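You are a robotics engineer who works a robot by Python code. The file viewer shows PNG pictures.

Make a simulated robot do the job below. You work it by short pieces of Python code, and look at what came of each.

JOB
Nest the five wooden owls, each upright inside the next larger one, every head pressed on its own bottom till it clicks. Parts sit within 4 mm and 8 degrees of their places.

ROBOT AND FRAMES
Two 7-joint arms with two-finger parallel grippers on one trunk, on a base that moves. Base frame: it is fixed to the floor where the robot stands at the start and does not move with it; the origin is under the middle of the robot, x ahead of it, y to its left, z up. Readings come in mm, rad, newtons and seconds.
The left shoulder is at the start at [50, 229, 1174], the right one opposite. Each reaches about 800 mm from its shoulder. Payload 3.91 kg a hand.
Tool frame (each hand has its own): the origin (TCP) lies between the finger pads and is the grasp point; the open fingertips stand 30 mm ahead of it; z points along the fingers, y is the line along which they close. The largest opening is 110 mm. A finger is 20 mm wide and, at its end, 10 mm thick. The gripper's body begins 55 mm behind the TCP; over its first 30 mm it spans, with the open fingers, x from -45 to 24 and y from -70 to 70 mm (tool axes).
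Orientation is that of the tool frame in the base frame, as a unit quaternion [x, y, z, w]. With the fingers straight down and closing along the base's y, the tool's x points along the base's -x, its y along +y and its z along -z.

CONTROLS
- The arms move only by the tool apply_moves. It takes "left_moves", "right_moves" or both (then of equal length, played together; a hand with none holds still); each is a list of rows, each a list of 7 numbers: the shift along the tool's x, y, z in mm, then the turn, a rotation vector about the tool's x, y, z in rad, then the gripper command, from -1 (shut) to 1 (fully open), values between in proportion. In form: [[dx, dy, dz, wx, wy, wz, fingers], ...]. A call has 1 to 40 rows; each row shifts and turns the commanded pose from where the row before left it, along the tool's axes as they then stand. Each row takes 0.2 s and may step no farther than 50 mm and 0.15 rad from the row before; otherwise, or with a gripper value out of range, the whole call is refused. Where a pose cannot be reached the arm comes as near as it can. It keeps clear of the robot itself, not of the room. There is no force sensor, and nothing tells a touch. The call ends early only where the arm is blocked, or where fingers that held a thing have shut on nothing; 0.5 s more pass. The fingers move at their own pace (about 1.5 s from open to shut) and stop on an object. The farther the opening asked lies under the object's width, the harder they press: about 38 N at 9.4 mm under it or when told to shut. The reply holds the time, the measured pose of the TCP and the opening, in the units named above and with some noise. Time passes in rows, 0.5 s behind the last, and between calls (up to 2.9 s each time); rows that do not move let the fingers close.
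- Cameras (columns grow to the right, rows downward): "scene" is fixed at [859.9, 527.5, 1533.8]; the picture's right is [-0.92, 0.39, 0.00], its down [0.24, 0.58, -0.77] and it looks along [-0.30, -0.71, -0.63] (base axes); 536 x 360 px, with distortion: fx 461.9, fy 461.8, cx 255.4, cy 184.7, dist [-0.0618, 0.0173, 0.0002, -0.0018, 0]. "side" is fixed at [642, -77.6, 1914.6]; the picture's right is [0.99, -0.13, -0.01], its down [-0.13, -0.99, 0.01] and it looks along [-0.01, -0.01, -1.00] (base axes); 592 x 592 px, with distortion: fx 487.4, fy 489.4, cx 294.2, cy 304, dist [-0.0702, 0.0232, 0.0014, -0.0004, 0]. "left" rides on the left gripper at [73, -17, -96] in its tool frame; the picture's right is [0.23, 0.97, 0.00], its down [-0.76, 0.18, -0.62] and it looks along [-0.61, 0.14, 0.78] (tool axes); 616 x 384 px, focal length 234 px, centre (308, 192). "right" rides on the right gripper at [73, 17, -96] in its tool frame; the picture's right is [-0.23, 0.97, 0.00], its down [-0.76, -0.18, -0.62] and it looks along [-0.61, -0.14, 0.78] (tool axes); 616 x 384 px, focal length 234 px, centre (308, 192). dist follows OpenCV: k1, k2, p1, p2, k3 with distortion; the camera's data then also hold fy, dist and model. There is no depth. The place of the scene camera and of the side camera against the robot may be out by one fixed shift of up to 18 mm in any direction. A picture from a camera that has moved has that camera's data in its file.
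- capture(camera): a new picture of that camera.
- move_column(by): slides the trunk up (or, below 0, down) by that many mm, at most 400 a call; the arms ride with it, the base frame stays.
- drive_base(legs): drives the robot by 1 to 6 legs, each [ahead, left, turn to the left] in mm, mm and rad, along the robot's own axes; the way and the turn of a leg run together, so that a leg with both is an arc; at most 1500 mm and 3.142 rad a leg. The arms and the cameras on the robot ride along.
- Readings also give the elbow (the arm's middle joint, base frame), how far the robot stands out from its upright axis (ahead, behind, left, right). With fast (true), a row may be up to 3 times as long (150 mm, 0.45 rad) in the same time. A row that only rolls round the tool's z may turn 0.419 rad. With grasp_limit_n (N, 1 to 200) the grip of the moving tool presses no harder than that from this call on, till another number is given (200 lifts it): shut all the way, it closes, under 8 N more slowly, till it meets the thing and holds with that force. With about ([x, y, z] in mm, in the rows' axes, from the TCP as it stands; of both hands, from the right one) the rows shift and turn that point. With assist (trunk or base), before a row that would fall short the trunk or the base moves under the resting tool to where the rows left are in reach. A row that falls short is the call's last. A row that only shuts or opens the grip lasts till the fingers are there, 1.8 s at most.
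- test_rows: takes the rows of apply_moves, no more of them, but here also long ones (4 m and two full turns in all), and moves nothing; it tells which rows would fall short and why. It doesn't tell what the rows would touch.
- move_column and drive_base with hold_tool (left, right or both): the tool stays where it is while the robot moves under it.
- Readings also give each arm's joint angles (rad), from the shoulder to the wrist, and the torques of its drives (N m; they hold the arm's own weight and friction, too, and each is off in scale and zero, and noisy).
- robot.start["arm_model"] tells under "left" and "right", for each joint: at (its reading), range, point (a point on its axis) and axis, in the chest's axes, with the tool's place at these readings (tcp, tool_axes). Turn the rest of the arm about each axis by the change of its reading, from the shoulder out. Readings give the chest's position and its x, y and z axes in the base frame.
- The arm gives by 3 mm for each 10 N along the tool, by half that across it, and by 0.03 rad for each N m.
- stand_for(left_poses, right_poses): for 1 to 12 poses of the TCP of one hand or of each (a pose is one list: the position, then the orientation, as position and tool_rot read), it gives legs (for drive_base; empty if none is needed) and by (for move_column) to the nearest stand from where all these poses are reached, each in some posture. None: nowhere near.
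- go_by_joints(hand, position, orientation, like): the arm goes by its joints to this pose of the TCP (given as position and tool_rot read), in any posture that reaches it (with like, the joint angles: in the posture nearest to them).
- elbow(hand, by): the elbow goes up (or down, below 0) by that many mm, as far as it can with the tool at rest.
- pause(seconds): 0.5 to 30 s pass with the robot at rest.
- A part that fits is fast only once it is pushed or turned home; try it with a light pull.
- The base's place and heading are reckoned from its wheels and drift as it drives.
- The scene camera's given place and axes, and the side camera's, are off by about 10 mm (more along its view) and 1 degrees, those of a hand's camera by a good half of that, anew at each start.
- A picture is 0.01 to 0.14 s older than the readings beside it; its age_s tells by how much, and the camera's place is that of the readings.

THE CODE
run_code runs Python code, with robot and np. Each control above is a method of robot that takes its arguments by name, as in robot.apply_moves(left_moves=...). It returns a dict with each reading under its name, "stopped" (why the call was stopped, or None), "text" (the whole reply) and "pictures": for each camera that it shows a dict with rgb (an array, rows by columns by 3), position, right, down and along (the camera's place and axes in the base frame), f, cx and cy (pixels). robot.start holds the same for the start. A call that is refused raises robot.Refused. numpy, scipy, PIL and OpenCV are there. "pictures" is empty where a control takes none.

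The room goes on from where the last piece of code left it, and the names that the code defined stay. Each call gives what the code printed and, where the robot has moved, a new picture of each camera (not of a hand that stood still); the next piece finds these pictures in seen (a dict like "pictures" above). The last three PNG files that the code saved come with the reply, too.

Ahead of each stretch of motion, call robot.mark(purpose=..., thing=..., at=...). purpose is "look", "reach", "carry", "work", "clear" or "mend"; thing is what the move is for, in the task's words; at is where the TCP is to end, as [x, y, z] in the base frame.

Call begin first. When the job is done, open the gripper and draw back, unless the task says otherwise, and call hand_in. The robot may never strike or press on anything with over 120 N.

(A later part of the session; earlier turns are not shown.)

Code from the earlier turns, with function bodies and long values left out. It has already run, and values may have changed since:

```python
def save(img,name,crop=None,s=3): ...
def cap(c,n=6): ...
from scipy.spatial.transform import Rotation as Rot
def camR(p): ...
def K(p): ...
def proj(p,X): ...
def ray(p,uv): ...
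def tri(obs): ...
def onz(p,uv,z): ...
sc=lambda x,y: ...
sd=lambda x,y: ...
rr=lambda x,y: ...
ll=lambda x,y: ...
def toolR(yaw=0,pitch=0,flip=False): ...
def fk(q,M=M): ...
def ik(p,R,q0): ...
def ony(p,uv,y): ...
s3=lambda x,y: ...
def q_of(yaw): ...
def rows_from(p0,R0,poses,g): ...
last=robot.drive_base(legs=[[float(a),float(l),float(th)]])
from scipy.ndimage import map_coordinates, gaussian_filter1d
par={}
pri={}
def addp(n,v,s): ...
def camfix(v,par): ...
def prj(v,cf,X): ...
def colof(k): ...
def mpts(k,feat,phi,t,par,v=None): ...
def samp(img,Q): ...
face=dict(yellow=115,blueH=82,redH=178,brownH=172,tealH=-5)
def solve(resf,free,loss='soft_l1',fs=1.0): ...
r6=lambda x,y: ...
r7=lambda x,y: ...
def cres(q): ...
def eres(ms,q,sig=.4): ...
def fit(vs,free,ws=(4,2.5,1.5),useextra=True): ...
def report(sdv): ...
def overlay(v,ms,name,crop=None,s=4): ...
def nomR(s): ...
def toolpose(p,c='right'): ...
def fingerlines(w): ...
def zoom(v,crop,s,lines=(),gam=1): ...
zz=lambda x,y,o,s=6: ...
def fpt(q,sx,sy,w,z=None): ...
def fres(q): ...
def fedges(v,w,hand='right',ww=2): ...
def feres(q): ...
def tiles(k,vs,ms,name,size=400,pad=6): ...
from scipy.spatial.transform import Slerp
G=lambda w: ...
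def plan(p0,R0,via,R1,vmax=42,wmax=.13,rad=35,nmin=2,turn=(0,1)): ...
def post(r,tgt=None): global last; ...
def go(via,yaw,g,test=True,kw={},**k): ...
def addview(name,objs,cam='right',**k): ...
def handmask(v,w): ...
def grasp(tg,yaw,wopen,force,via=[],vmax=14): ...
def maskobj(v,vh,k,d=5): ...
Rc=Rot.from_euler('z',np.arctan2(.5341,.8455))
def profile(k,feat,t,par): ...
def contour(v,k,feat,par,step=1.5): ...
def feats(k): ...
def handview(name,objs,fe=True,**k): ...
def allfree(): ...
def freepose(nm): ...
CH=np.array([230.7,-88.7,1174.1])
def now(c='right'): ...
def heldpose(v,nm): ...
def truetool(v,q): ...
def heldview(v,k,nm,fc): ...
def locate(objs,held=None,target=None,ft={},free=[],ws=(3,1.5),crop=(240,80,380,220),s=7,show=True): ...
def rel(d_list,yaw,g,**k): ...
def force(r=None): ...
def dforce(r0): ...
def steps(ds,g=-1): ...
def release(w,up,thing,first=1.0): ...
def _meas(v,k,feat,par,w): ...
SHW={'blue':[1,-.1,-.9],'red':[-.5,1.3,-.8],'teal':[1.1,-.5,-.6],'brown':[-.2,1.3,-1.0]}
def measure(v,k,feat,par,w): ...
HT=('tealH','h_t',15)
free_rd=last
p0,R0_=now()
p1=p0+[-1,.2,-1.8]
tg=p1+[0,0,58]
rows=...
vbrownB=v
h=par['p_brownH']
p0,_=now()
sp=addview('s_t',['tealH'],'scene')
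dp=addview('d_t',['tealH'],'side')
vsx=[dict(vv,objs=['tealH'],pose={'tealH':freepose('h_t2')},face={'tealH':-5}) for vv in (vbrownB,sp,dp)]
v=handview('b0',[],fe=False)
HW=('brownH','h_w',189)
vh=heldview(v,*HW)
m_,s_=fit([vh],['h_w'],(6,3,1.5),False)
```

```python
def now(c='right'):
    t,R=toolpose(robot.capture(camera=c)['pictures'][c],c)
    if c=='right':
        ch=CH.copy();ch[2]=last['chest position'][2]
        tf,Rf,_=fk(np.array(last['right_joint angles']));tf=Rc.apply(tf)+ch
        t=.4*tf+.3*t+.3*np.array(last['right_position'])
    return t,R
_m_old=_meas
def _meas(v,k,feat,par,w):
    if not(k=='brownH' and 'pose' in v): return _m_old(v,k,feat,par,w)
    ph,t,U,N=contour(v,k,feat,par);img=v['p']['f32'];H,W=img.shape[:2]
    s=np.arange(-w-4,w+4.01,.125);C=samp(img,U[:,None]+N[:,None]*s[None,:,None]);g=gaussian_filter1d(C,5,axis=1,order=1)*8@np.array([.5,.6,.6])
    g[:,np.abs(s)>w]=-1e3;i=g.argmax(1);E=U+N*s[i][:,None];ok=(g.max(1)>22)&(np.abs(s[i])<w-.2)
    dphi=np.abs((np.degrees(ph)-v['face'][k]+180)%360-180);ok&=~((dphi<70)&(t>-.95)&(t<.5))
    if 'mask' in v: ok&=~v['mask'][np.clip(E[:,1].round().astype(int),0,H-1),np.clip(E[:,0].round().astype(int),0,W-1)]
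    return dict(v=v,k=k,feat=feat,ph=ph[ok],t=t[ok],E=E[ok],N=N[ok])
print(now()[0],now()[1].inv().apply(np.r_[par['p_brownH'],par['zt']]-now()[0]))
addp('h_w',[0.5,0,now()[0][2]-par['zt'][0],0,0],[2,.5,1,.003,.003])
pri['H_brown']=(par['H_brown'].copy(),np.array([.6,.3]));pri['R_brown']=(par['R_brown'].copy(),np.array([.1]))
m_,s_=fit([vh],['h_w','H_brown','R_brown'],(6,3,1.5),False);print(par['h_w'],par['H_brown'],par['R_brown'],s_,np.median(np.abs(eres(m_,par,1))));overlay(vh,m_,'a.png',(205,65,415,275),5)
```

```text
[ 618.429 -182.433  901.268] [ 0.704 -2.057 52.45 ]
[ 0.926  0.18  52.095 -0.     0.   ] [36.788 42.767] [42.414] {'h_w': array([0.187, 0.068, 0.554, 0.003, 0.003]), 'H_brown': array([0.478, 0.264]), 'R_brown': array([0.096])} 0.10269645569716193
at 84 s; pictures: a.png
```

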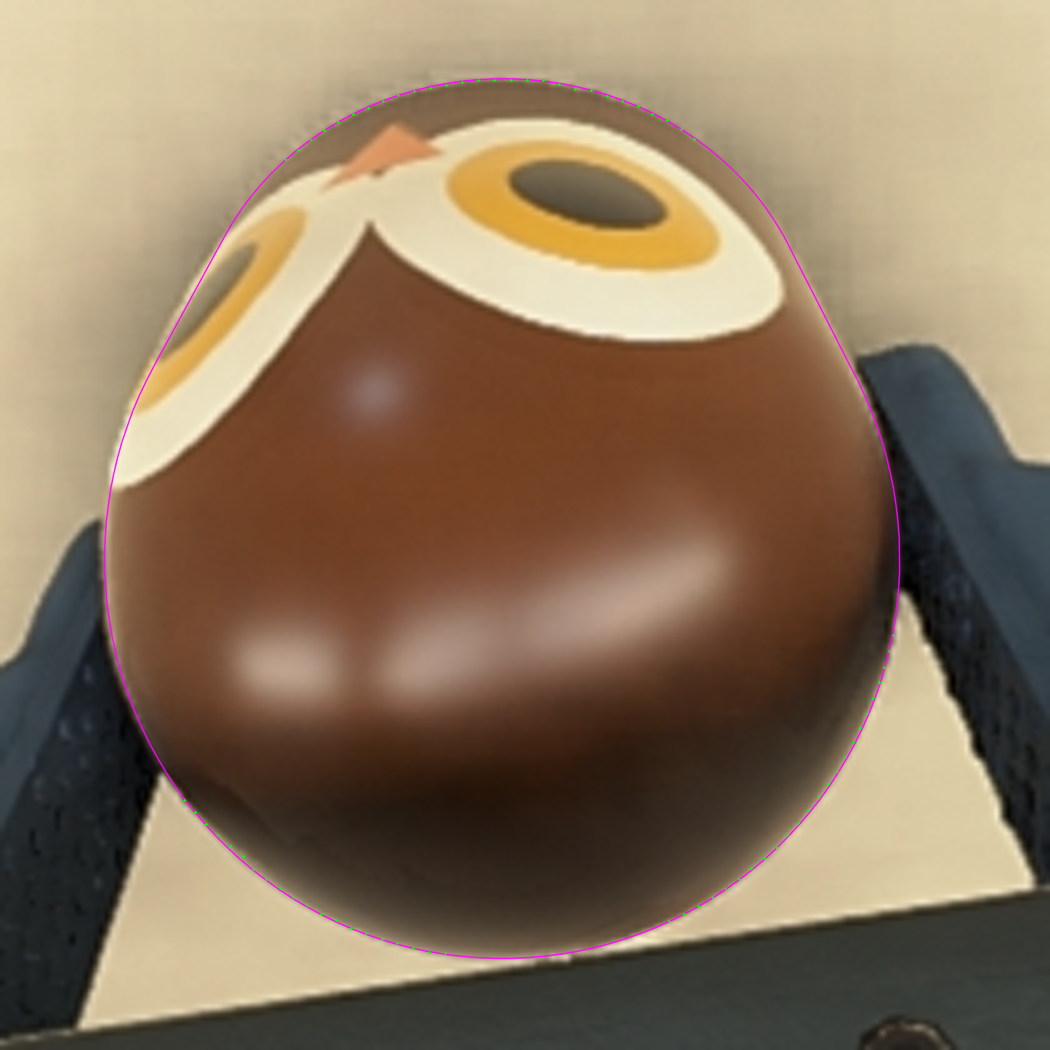

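```python
p0,_=now();b=par['p_brownB']+np.array([1.4,-.1])
addp('h_w',par['h_w'].copy(),[.3,.1,.3,.003,.003])
robot.mark(purpose='carry',thing='brown head onto the brown bottom',at=[float(b[0]),float(b[1]),974])
go([[p0[0]+2,p0[1],945],[720,-196,1040],[b[0],b[1],1044],[b[0],b[1],993]],-20,-1,vmax=38,rad=26)
SHW['brown']=[0,1.6,-1.7]
v=locate(['brownB'],HW,'brownB',{'brownB':['sh','rim']},ws=(3,2,1.5),crop=(230,40,390,150),s=8)
save(v['p']['rgb'],'b.png',(230,40,390,150),8)
sp=addview('s_w',['brownH','brownB'],'scene',pose=v['vh']['pose'],feats={'brownB':['sh']});overlay(sp,[],'c.png',(50,125,170,250),8)
```

```text
t 87.2 stopped None tcp [ 851.11 -211.47  992.63] read [850.8, -211.4, 992.2] yaw,tilt [-19.84  -0.04  -0.38] w 85.1 err [-1.19 -0.29 -0.37]
  q [1.717, 1.236, -1.73, 1.58, -1.529, 1.555, -1.89] tau [11.13, -1.35, 6.35, -0.01, -0.04, -0.13, -0.01] chest [231.1, -88.9, 1173.1]
held [ 1.081  0.141 52.121 -0.    -0.001]
true tcp [ 851.99 -211.83  994.1 ] +- [0.22 0.24 0.57] blend [ 851.11 -211.47  992.63] {}
  res [('brownB', 'sh', 16, 0.1)]
  held base [ 851.11 -211.71  941.97] axis [-0.002  0.007  1.   ] height 93.16
  to go [-0.2   0.63] gap to lip 20.28
at 87 s; pictures: scene, right, side, a.png, b.png, c.png
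```

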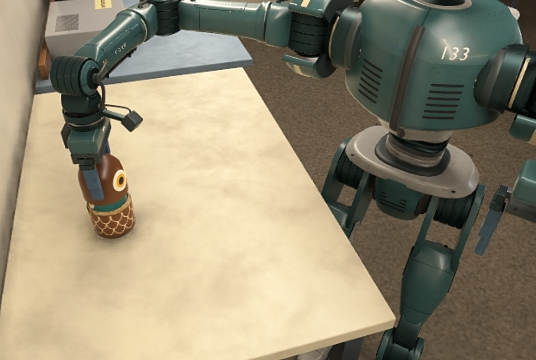

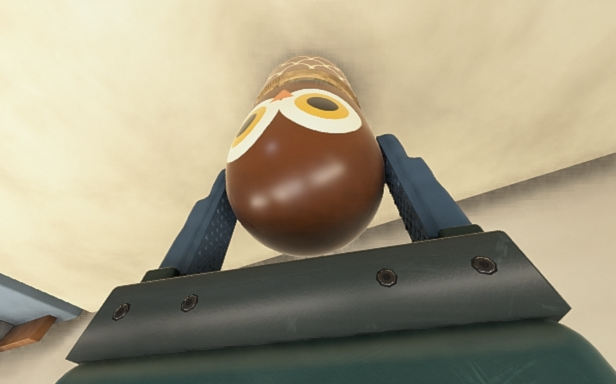

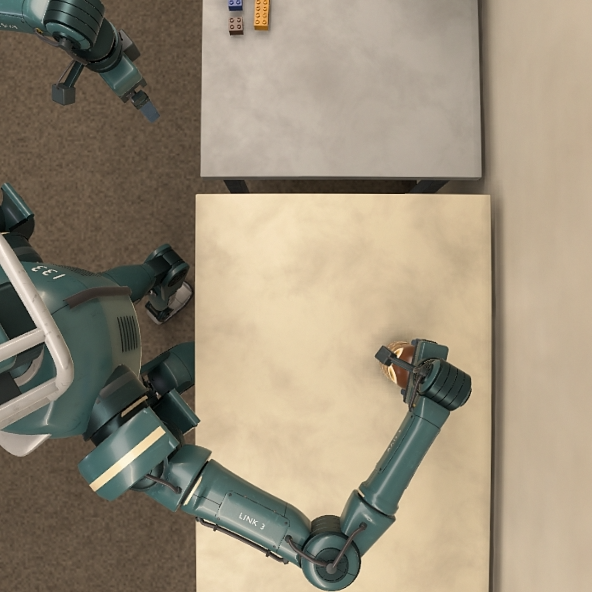

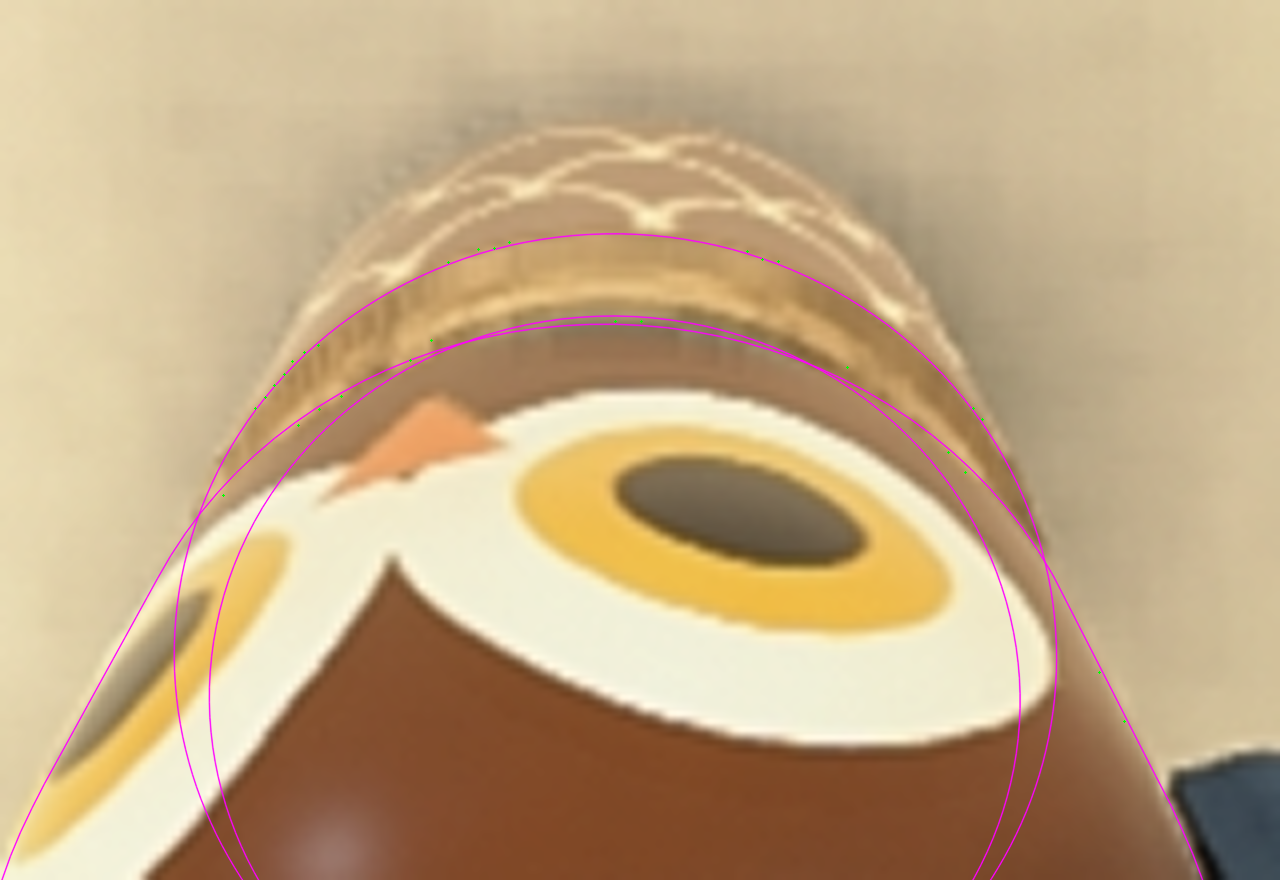

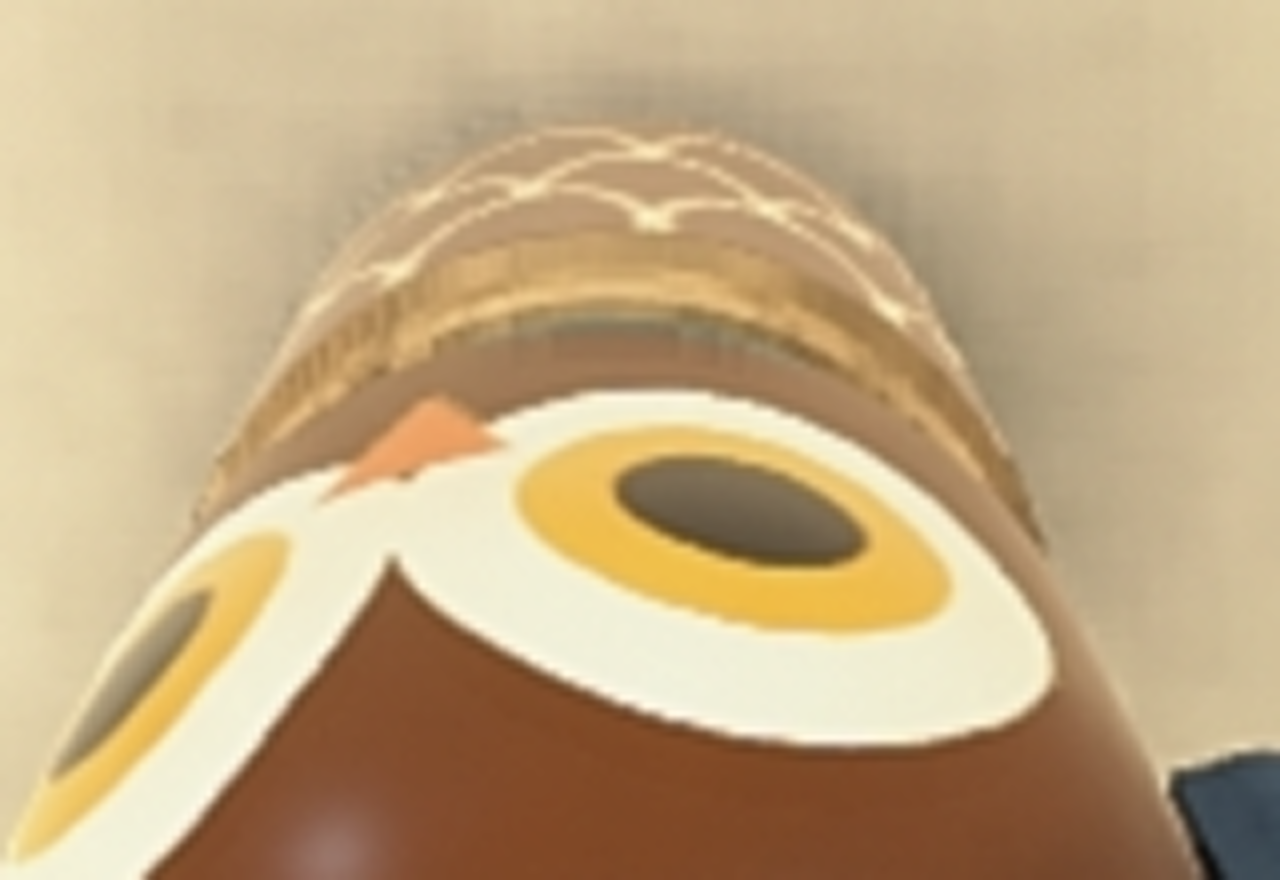

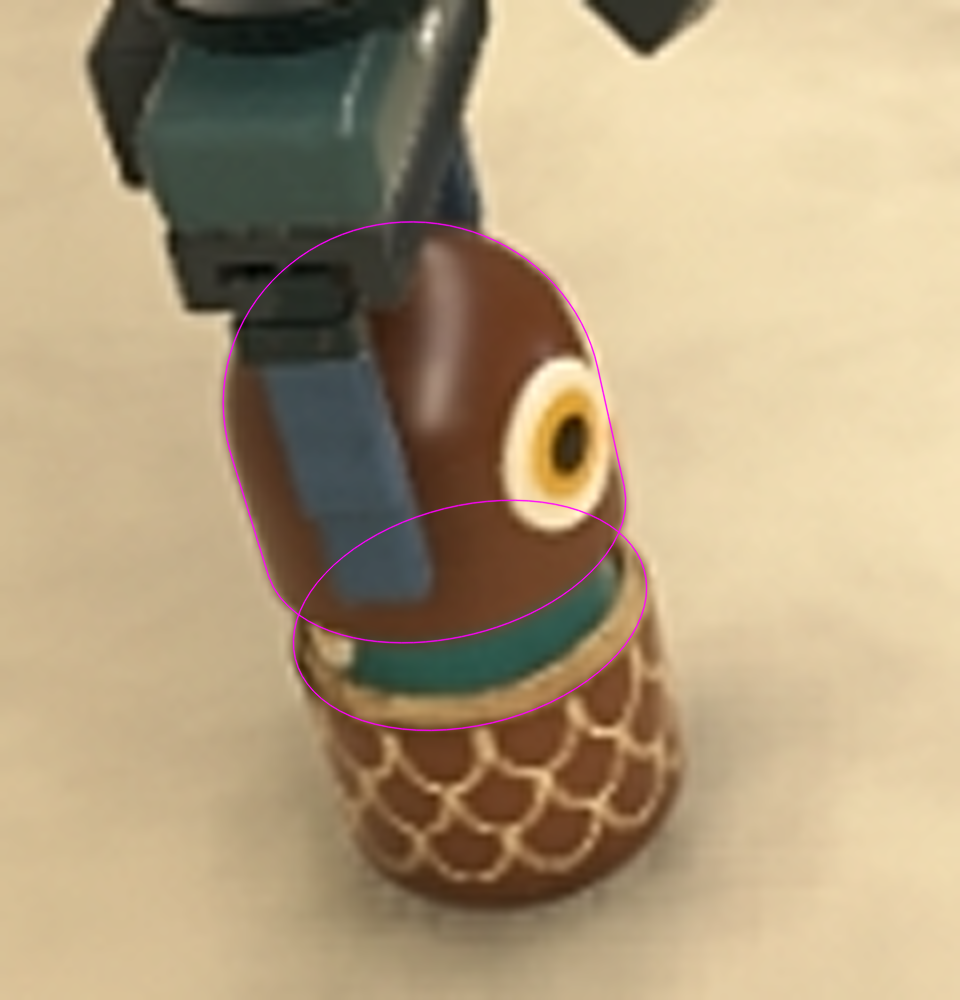

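```python
free_rd=last
robot.mark(purpose='work',thing='press the brown head on its bottom',at=[852,-211.3,966])
p0,R0_=now();R1=toolR(-19.84);sl=Slerp([0,1],Rot.concatenate([R0_,R1]))
dz=np.cumsum([2,4.5,4.5,4,3,2.3,2,2,2]);fr=[.4,.8]+[1]*7
post(robot.apply_moves(right_moves=rows_from(p0,R0_,[(p0+[-.5*f,.5*f,-z],sl(.7*f)) for z,f in zip(dz,fr)],-1)))
print('push',dforce(free_rd))
v=handview('b1',[],fe=False)
save(v['p']['rgb'],'b.png',(230,40,390,150),8);save(cap('scene',2)['rgb'],'c.png',(50,125,170,250),8)
```

```text
t 89.3 stopped None tcp [ 851.3  -210.86  967.92] read [850.9, -211.4, 967.1] yaw,tilt [-20.44  -0.43   0.16] w 85.1 
  q [1.667, 1.239, -1.742, 1.585, -1.545, 1.485, -1.881] tau [9.97, -1.17, 6.01, -0.53, 0.07, 0.0, -0.09] chest [230.9, -88.9, 1173.2]
push [ 0.8 -0.3 -2.4]
at 89 s; pictures: scene, right, side, b.png, c.png
```

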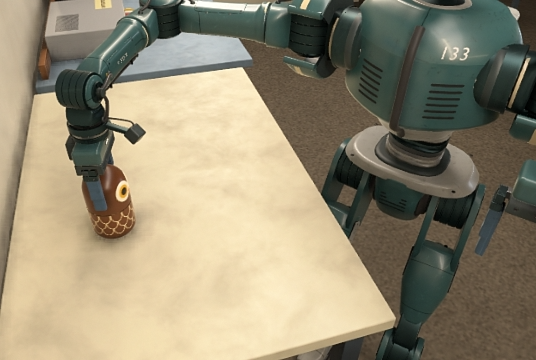

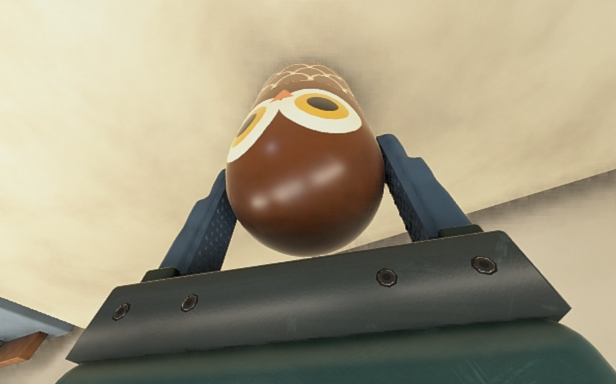

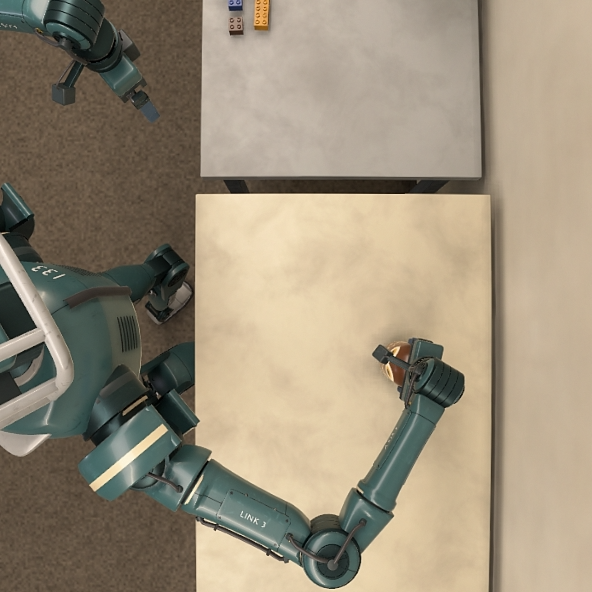

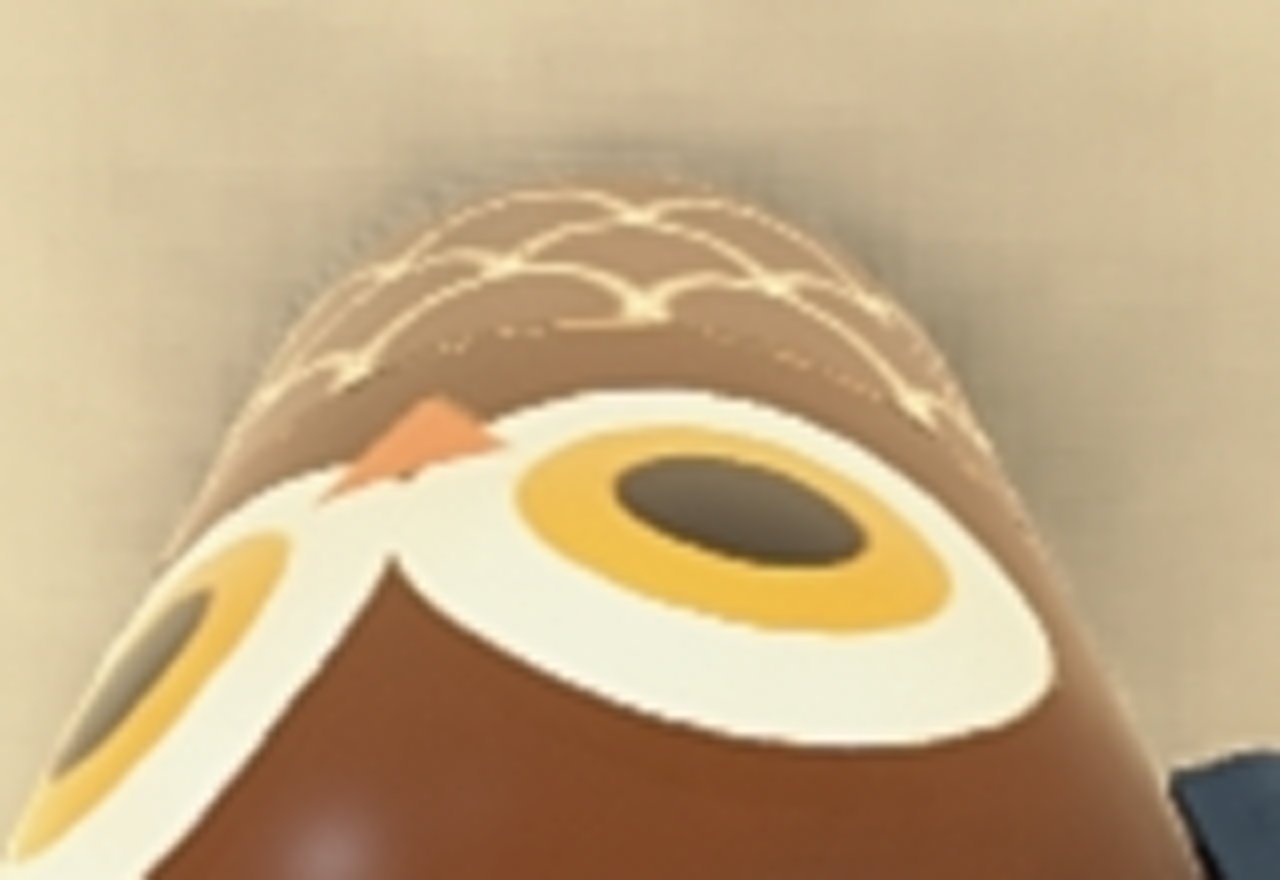

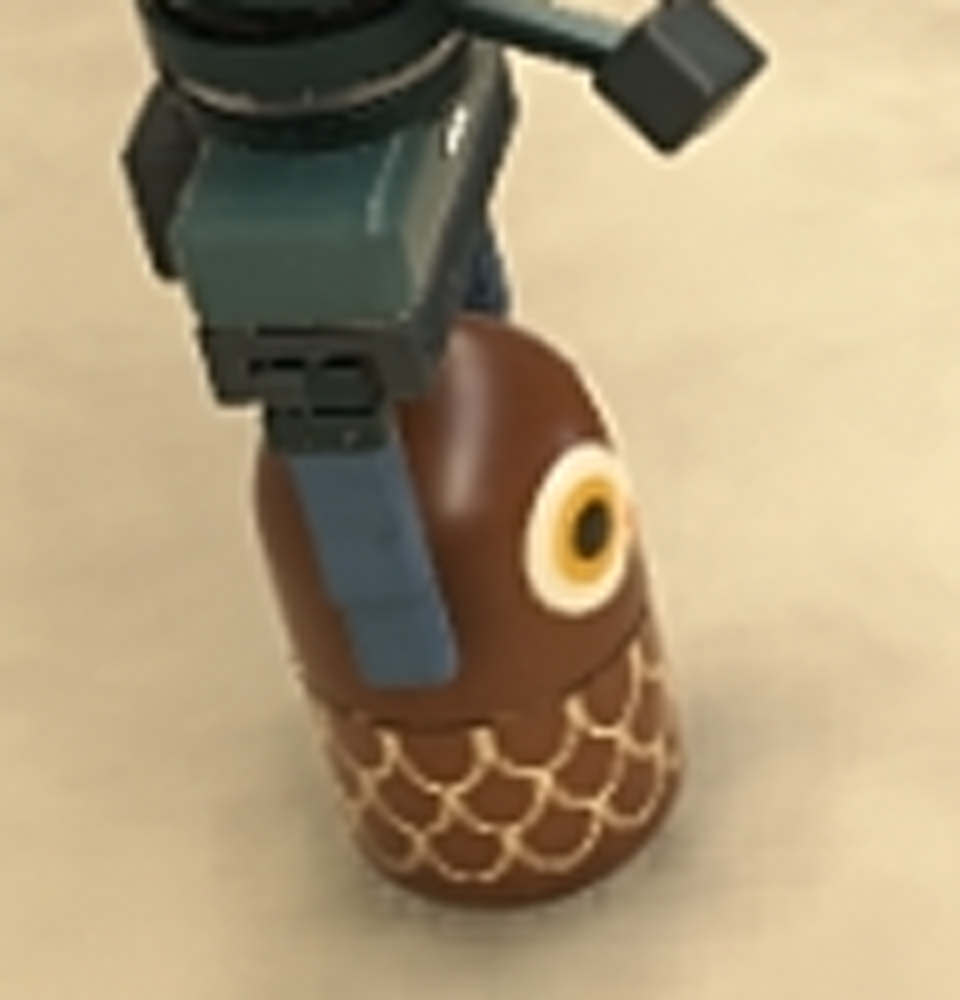

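```python
vprev=v
steps([[0,0,-2],[0,0,-2.5],[0,0,-2.5],[0,0,-2],[0,0,-1.5],[0,0,-1.5]])
print('push',dforce(free_rd))
v=handview('b2',[],fe=False)
save(np.vstack([vprev['p']['rgb'][55:135,230:390],v['p']['rgb'][55:135,230:390]]),'b.png',None,7);save(cap('scene',2)['rgb'],'c.png',(50,125,170,250),8)
```

```text
t 90.9 stopped None tcp [ 852.19 -210.79  965.97] read [851.2, -211.3, 965.5] yaw,tilt [-20.37  -0.42  -0.09] w 85.1 
  q [1.676, 1.23, -1.768, 1.571, -1.539, 1.47, -1.887] tau [3.2, -1.89, 1.13, -0.62, -0.11, -1.49, -0.03] chest [229.2, -89.4, 1175.0]
push [  5.9   3.2 -21.9]
at 91 s; pictures: scene, side, b.png, c.png
```

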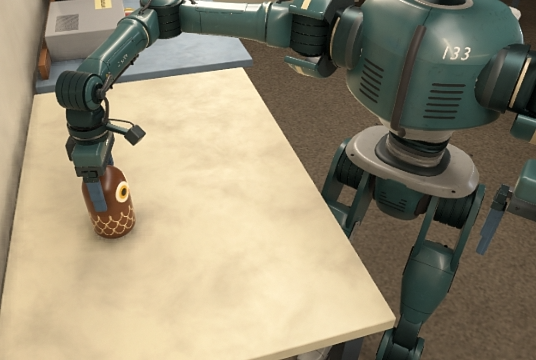

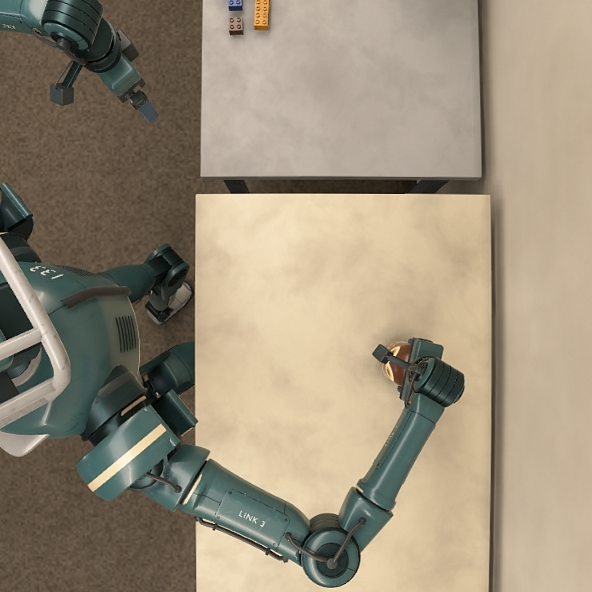

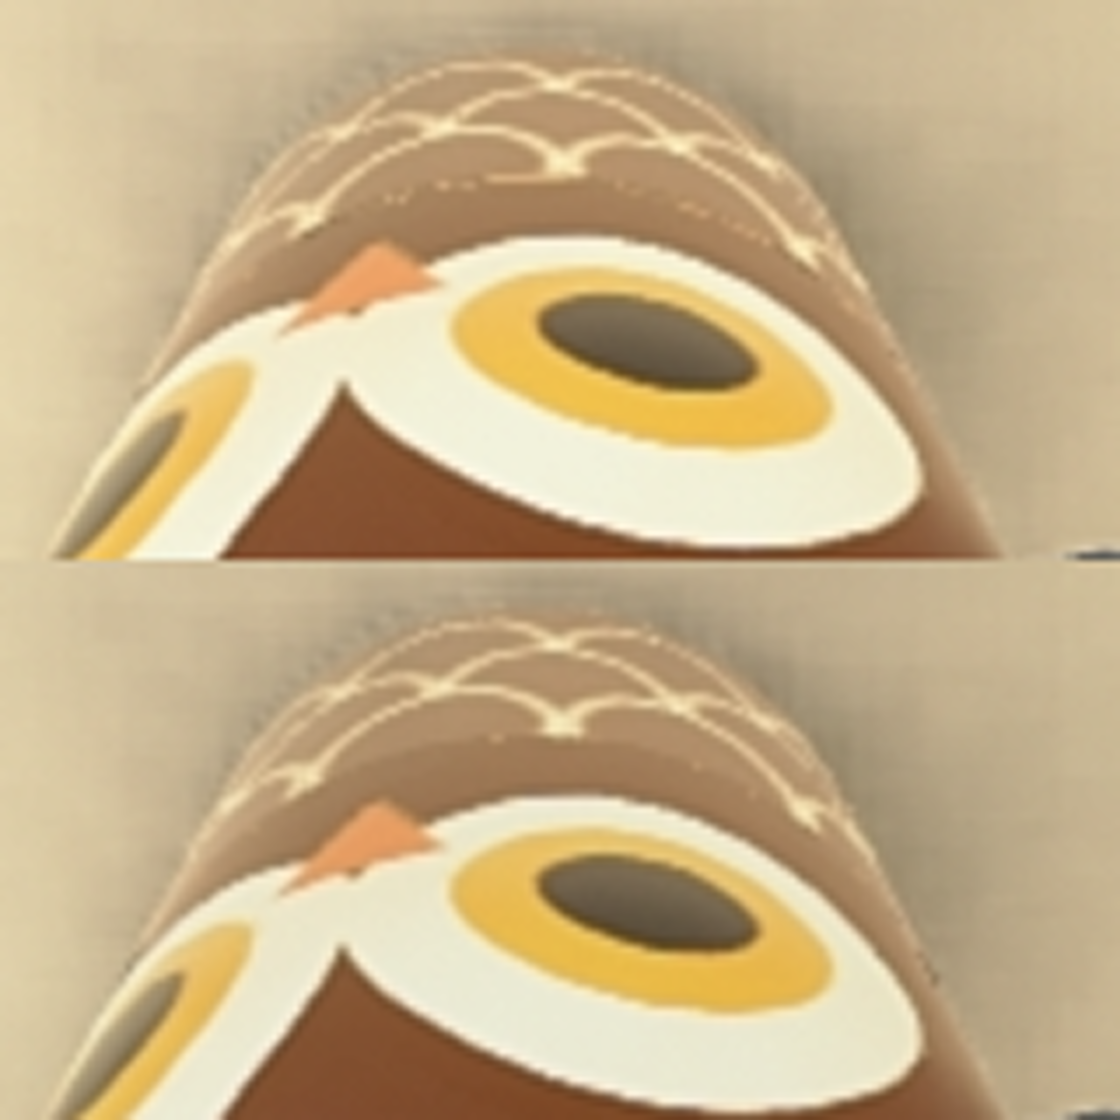

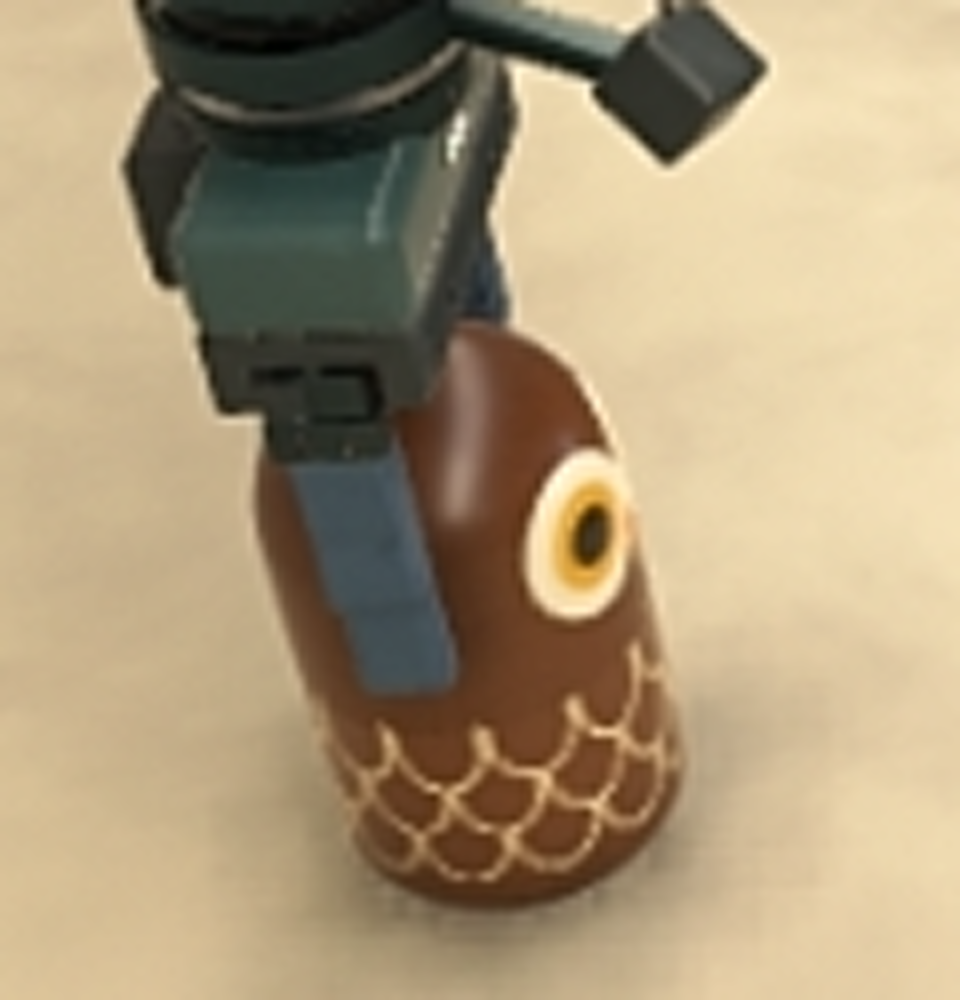

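```python
vprev=v;sprev=cap('scene',2)
robot.mark(purpose='work',thing='light pull on the brown head',at=[852,-211,973])
steps([[0,0,3],[0,0,5],[0,0,5],[0,0,3.5],[0,0,2]])
print('push',dforce(free_rd))
v=handview('b3',[],fe=False);sp=cap('scene',2)
save(np.vstack([vprev['p']['rgb'][55:135,230:390],v['p']['rgb'][55:135,230:390]]),'b.png',None,7);save(np.hstack([sprev['rgb'][140:250,65:150],sp['rgb'][140:250,65:150]]),'c.png',None,8)
```

```text
t 92.1 stopped None tcp [ 852.33 -211.07  972.77] read [853.1, -209.7, 972.4] yaw,tilt [-20.38  -0.29   0.06] w 85.1 
  q [1.688, 1.237, -1.758, 1.58, -1.536, 1.491, -1.883] tau [13.13, -0.63, 7.74, -0.1, 0.04, -0.08, -0.06] chest [231.1, -89.2, 1174.6]
push [-0.9 -1.6  5.6]
at 92 s; pictures: scene, right, side, b.png, c.png
```

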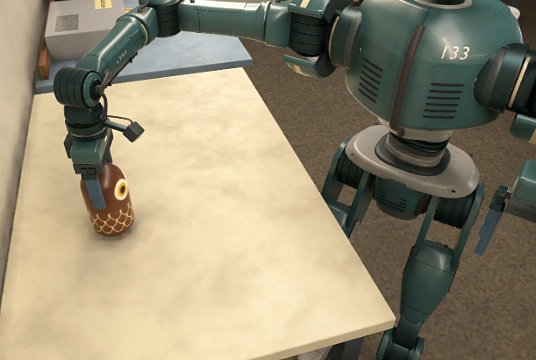

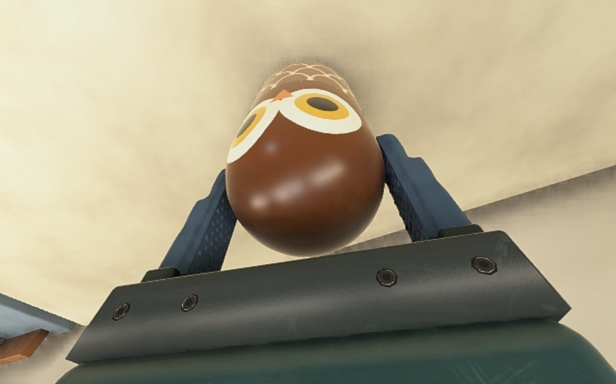

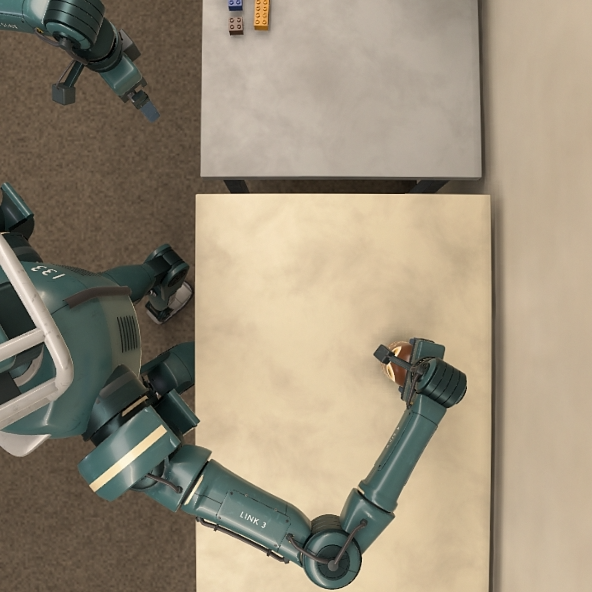

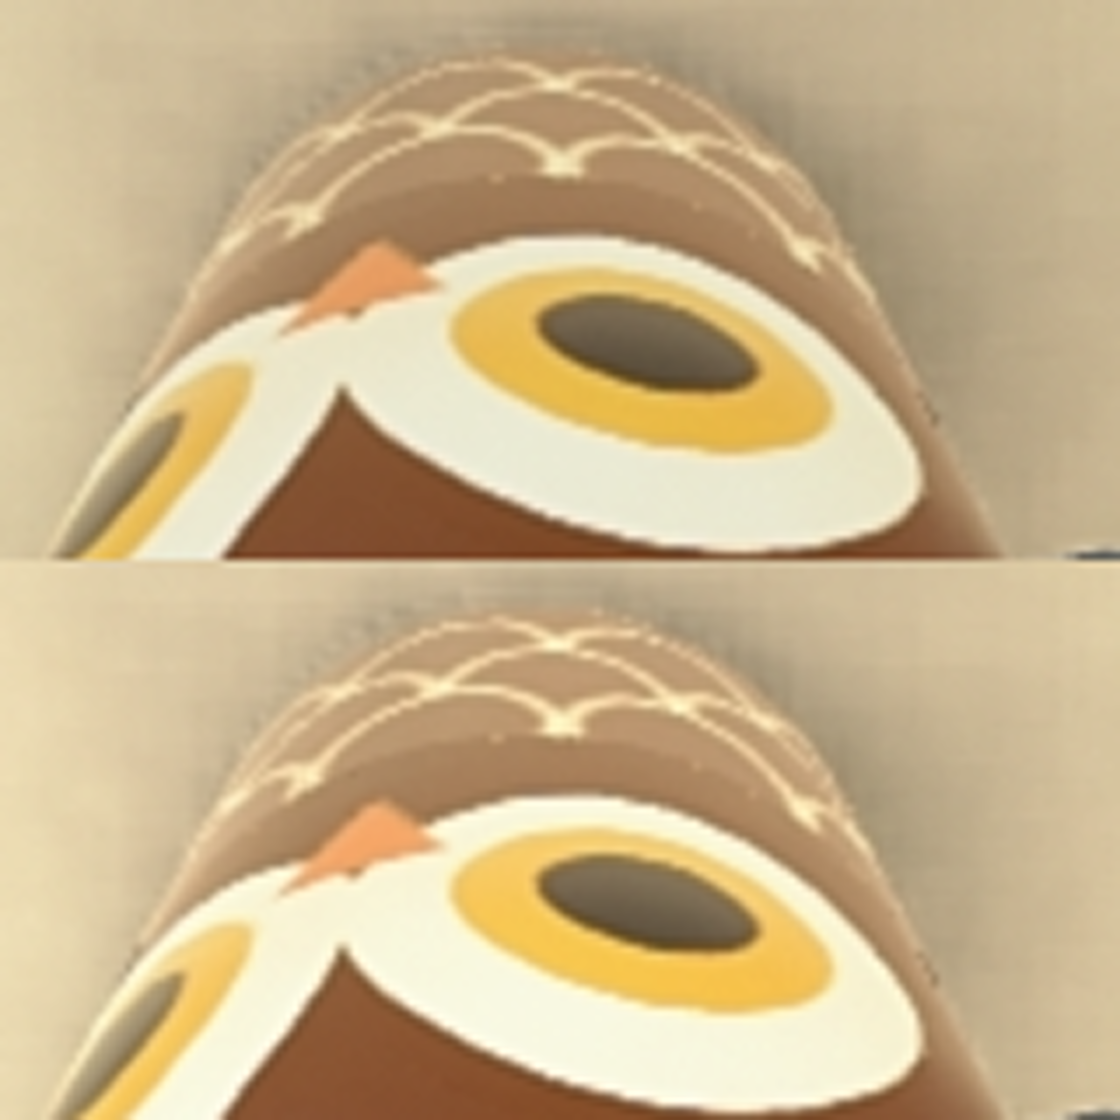

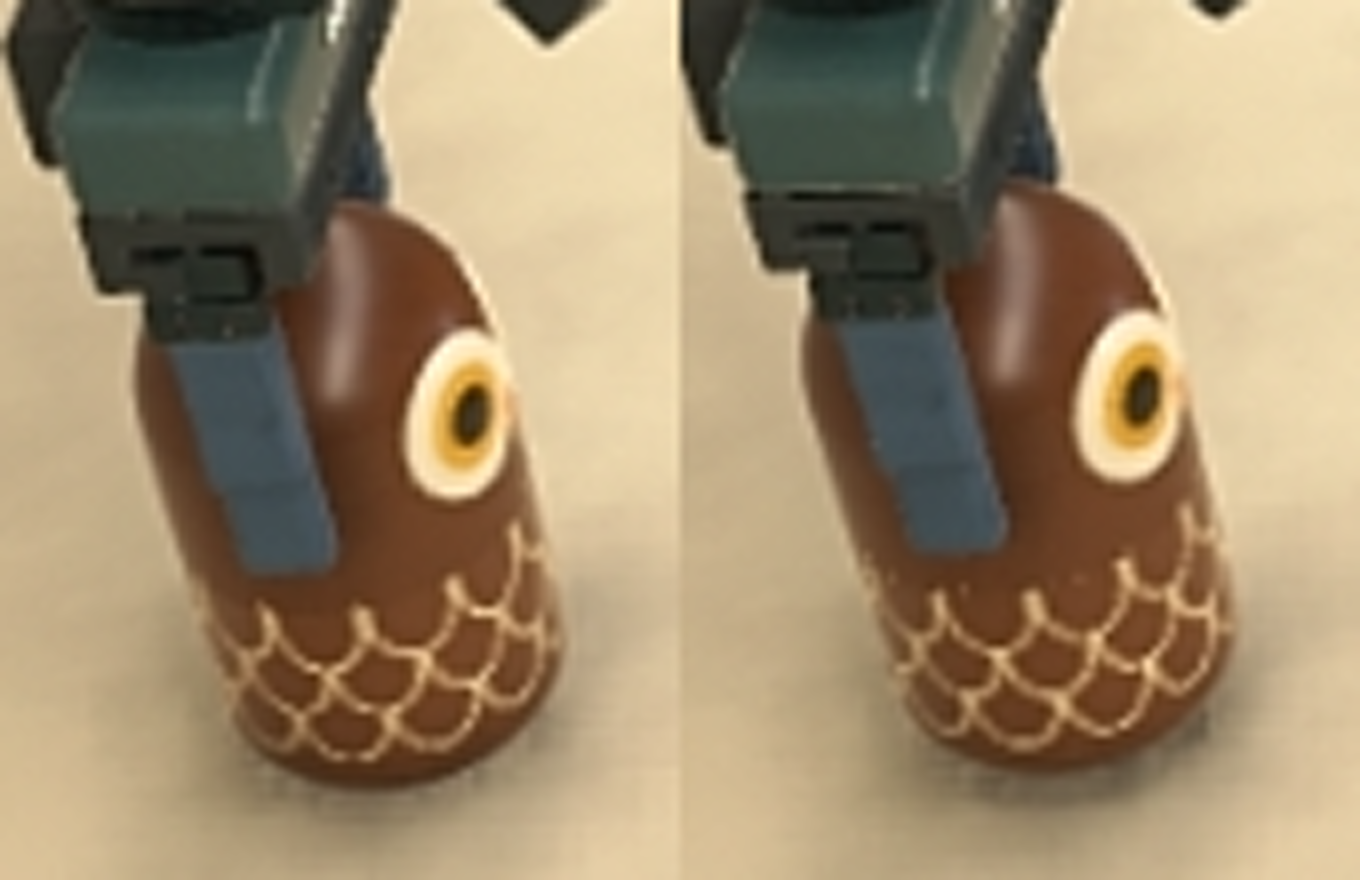

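```python
robot.mark(purpose='carry',thing='nested owls back onto the table',at=[852,-211,966])
steps([[0,0,-2],[0,0,-2.5],[0,0,-2],[0,0,-1.5]])
print('push',dforce(free_rd))
p0,R0_=now();assert p0[2]<967.8
tg=[735,-205,1085]
robot.mark(purpose='clear',thing='nested owls',at=tg)
rows=[[0,0,0,0,0,0,1.0]]+rows_from(p0,R0_,plan(p0,R0_,[[p0[0],p0[1],1075],tg],R0_,vmax=36,rad=40),1)
tx=robot.test_rows(right_moves=rows)['text'];print(tx);assert 'every row is in reach' in tx
post(robot.apply_moves(right_moves=rows),np.array(tg))
sp=cap('scene',3);save(sp['rgb'],'c.png',(50,135,170,250),8);save(cap('side',3)['rgb'],'b.png',(360,320,450,410),8)
```

```text
t 93.0 stopped None tcp [ 853.09 -211.3   966.11] read [853.6, -211.6, 966.6] yaw,tilt [-20.45  -0.41  -0.04] w 85.1 
  q [1.674, 1.234, -1.761, 1.576, -1.545, 1.475, -1.883] tau [11.48, -1.09, 6.67, 0.34, 0.34, -0.1, -0.03] chest [230.8, -89.1, 1174.8]
push [-1.8 -0.4  1.8]
every row is in reach
t 96.0 stopped None tcp [ 733.02 -206.36 1085.56] read [733.4, -207.3, 1085.8] yaw,tilt [-20.35  -0.48   0.06] w 109.9 err [-1.98 -1.36  0.56]
  q [1.874, 1.393, -1.56, 2.035, -1.389, 1.82, -1.559] tau [6.93, -2.73, 5.54, -1.23, 0.1, -0.07, -0.08] chest [230.7, -89.1, 1174.7]
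at 96 s; pictures: scene, right, side, c.png, b.png
```

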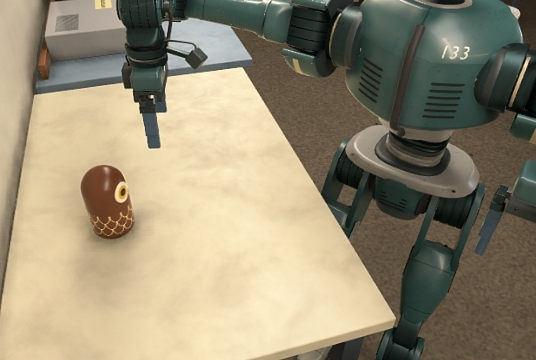

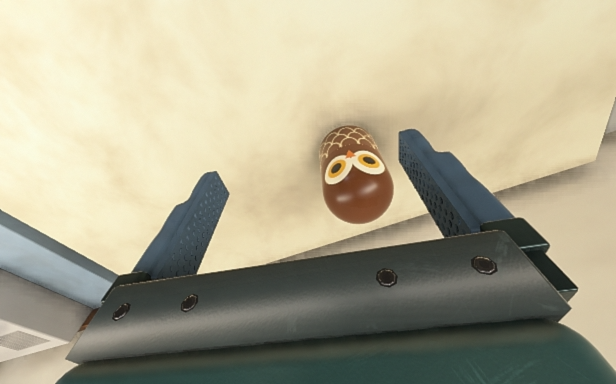

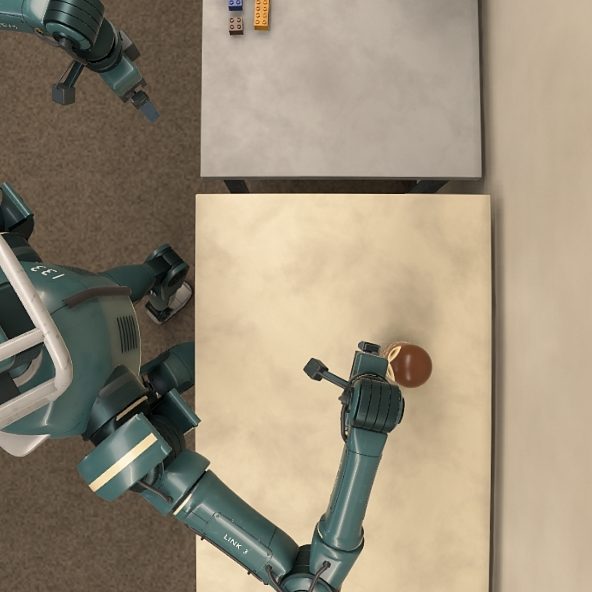

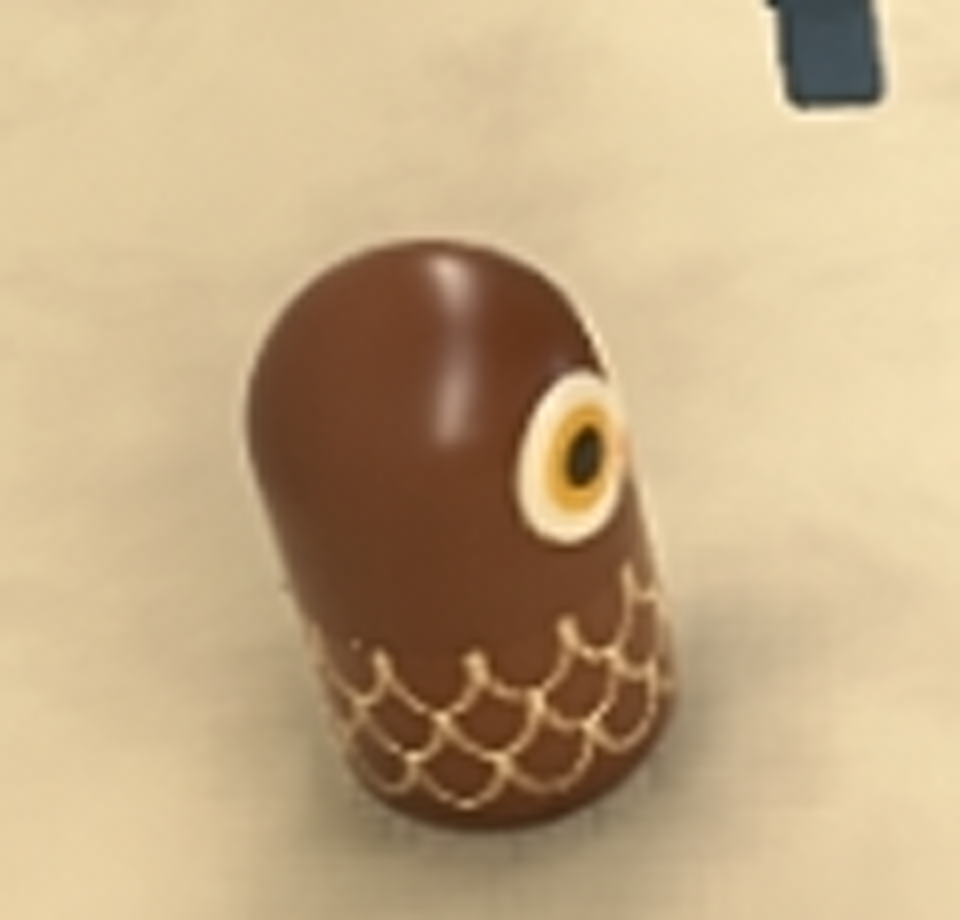

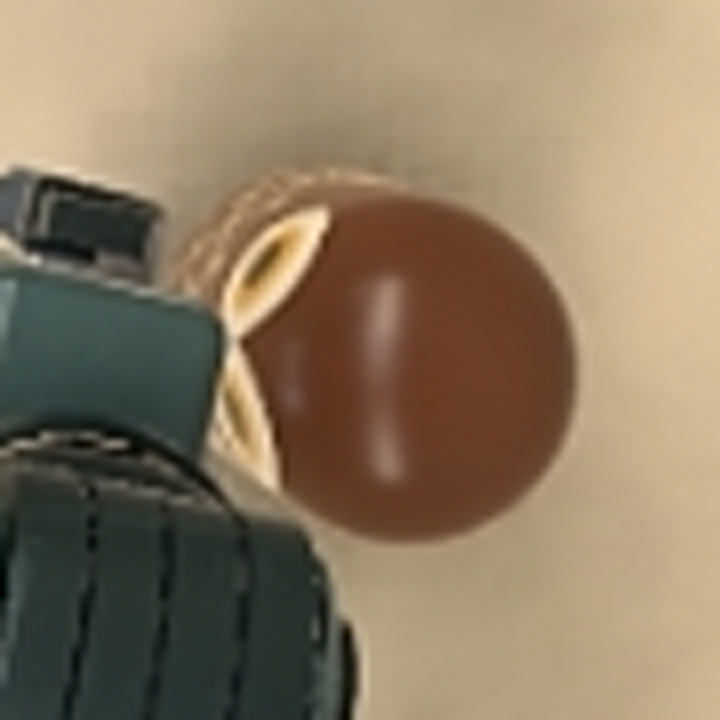

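Request:
hand_in()

```text
Handed in.
```

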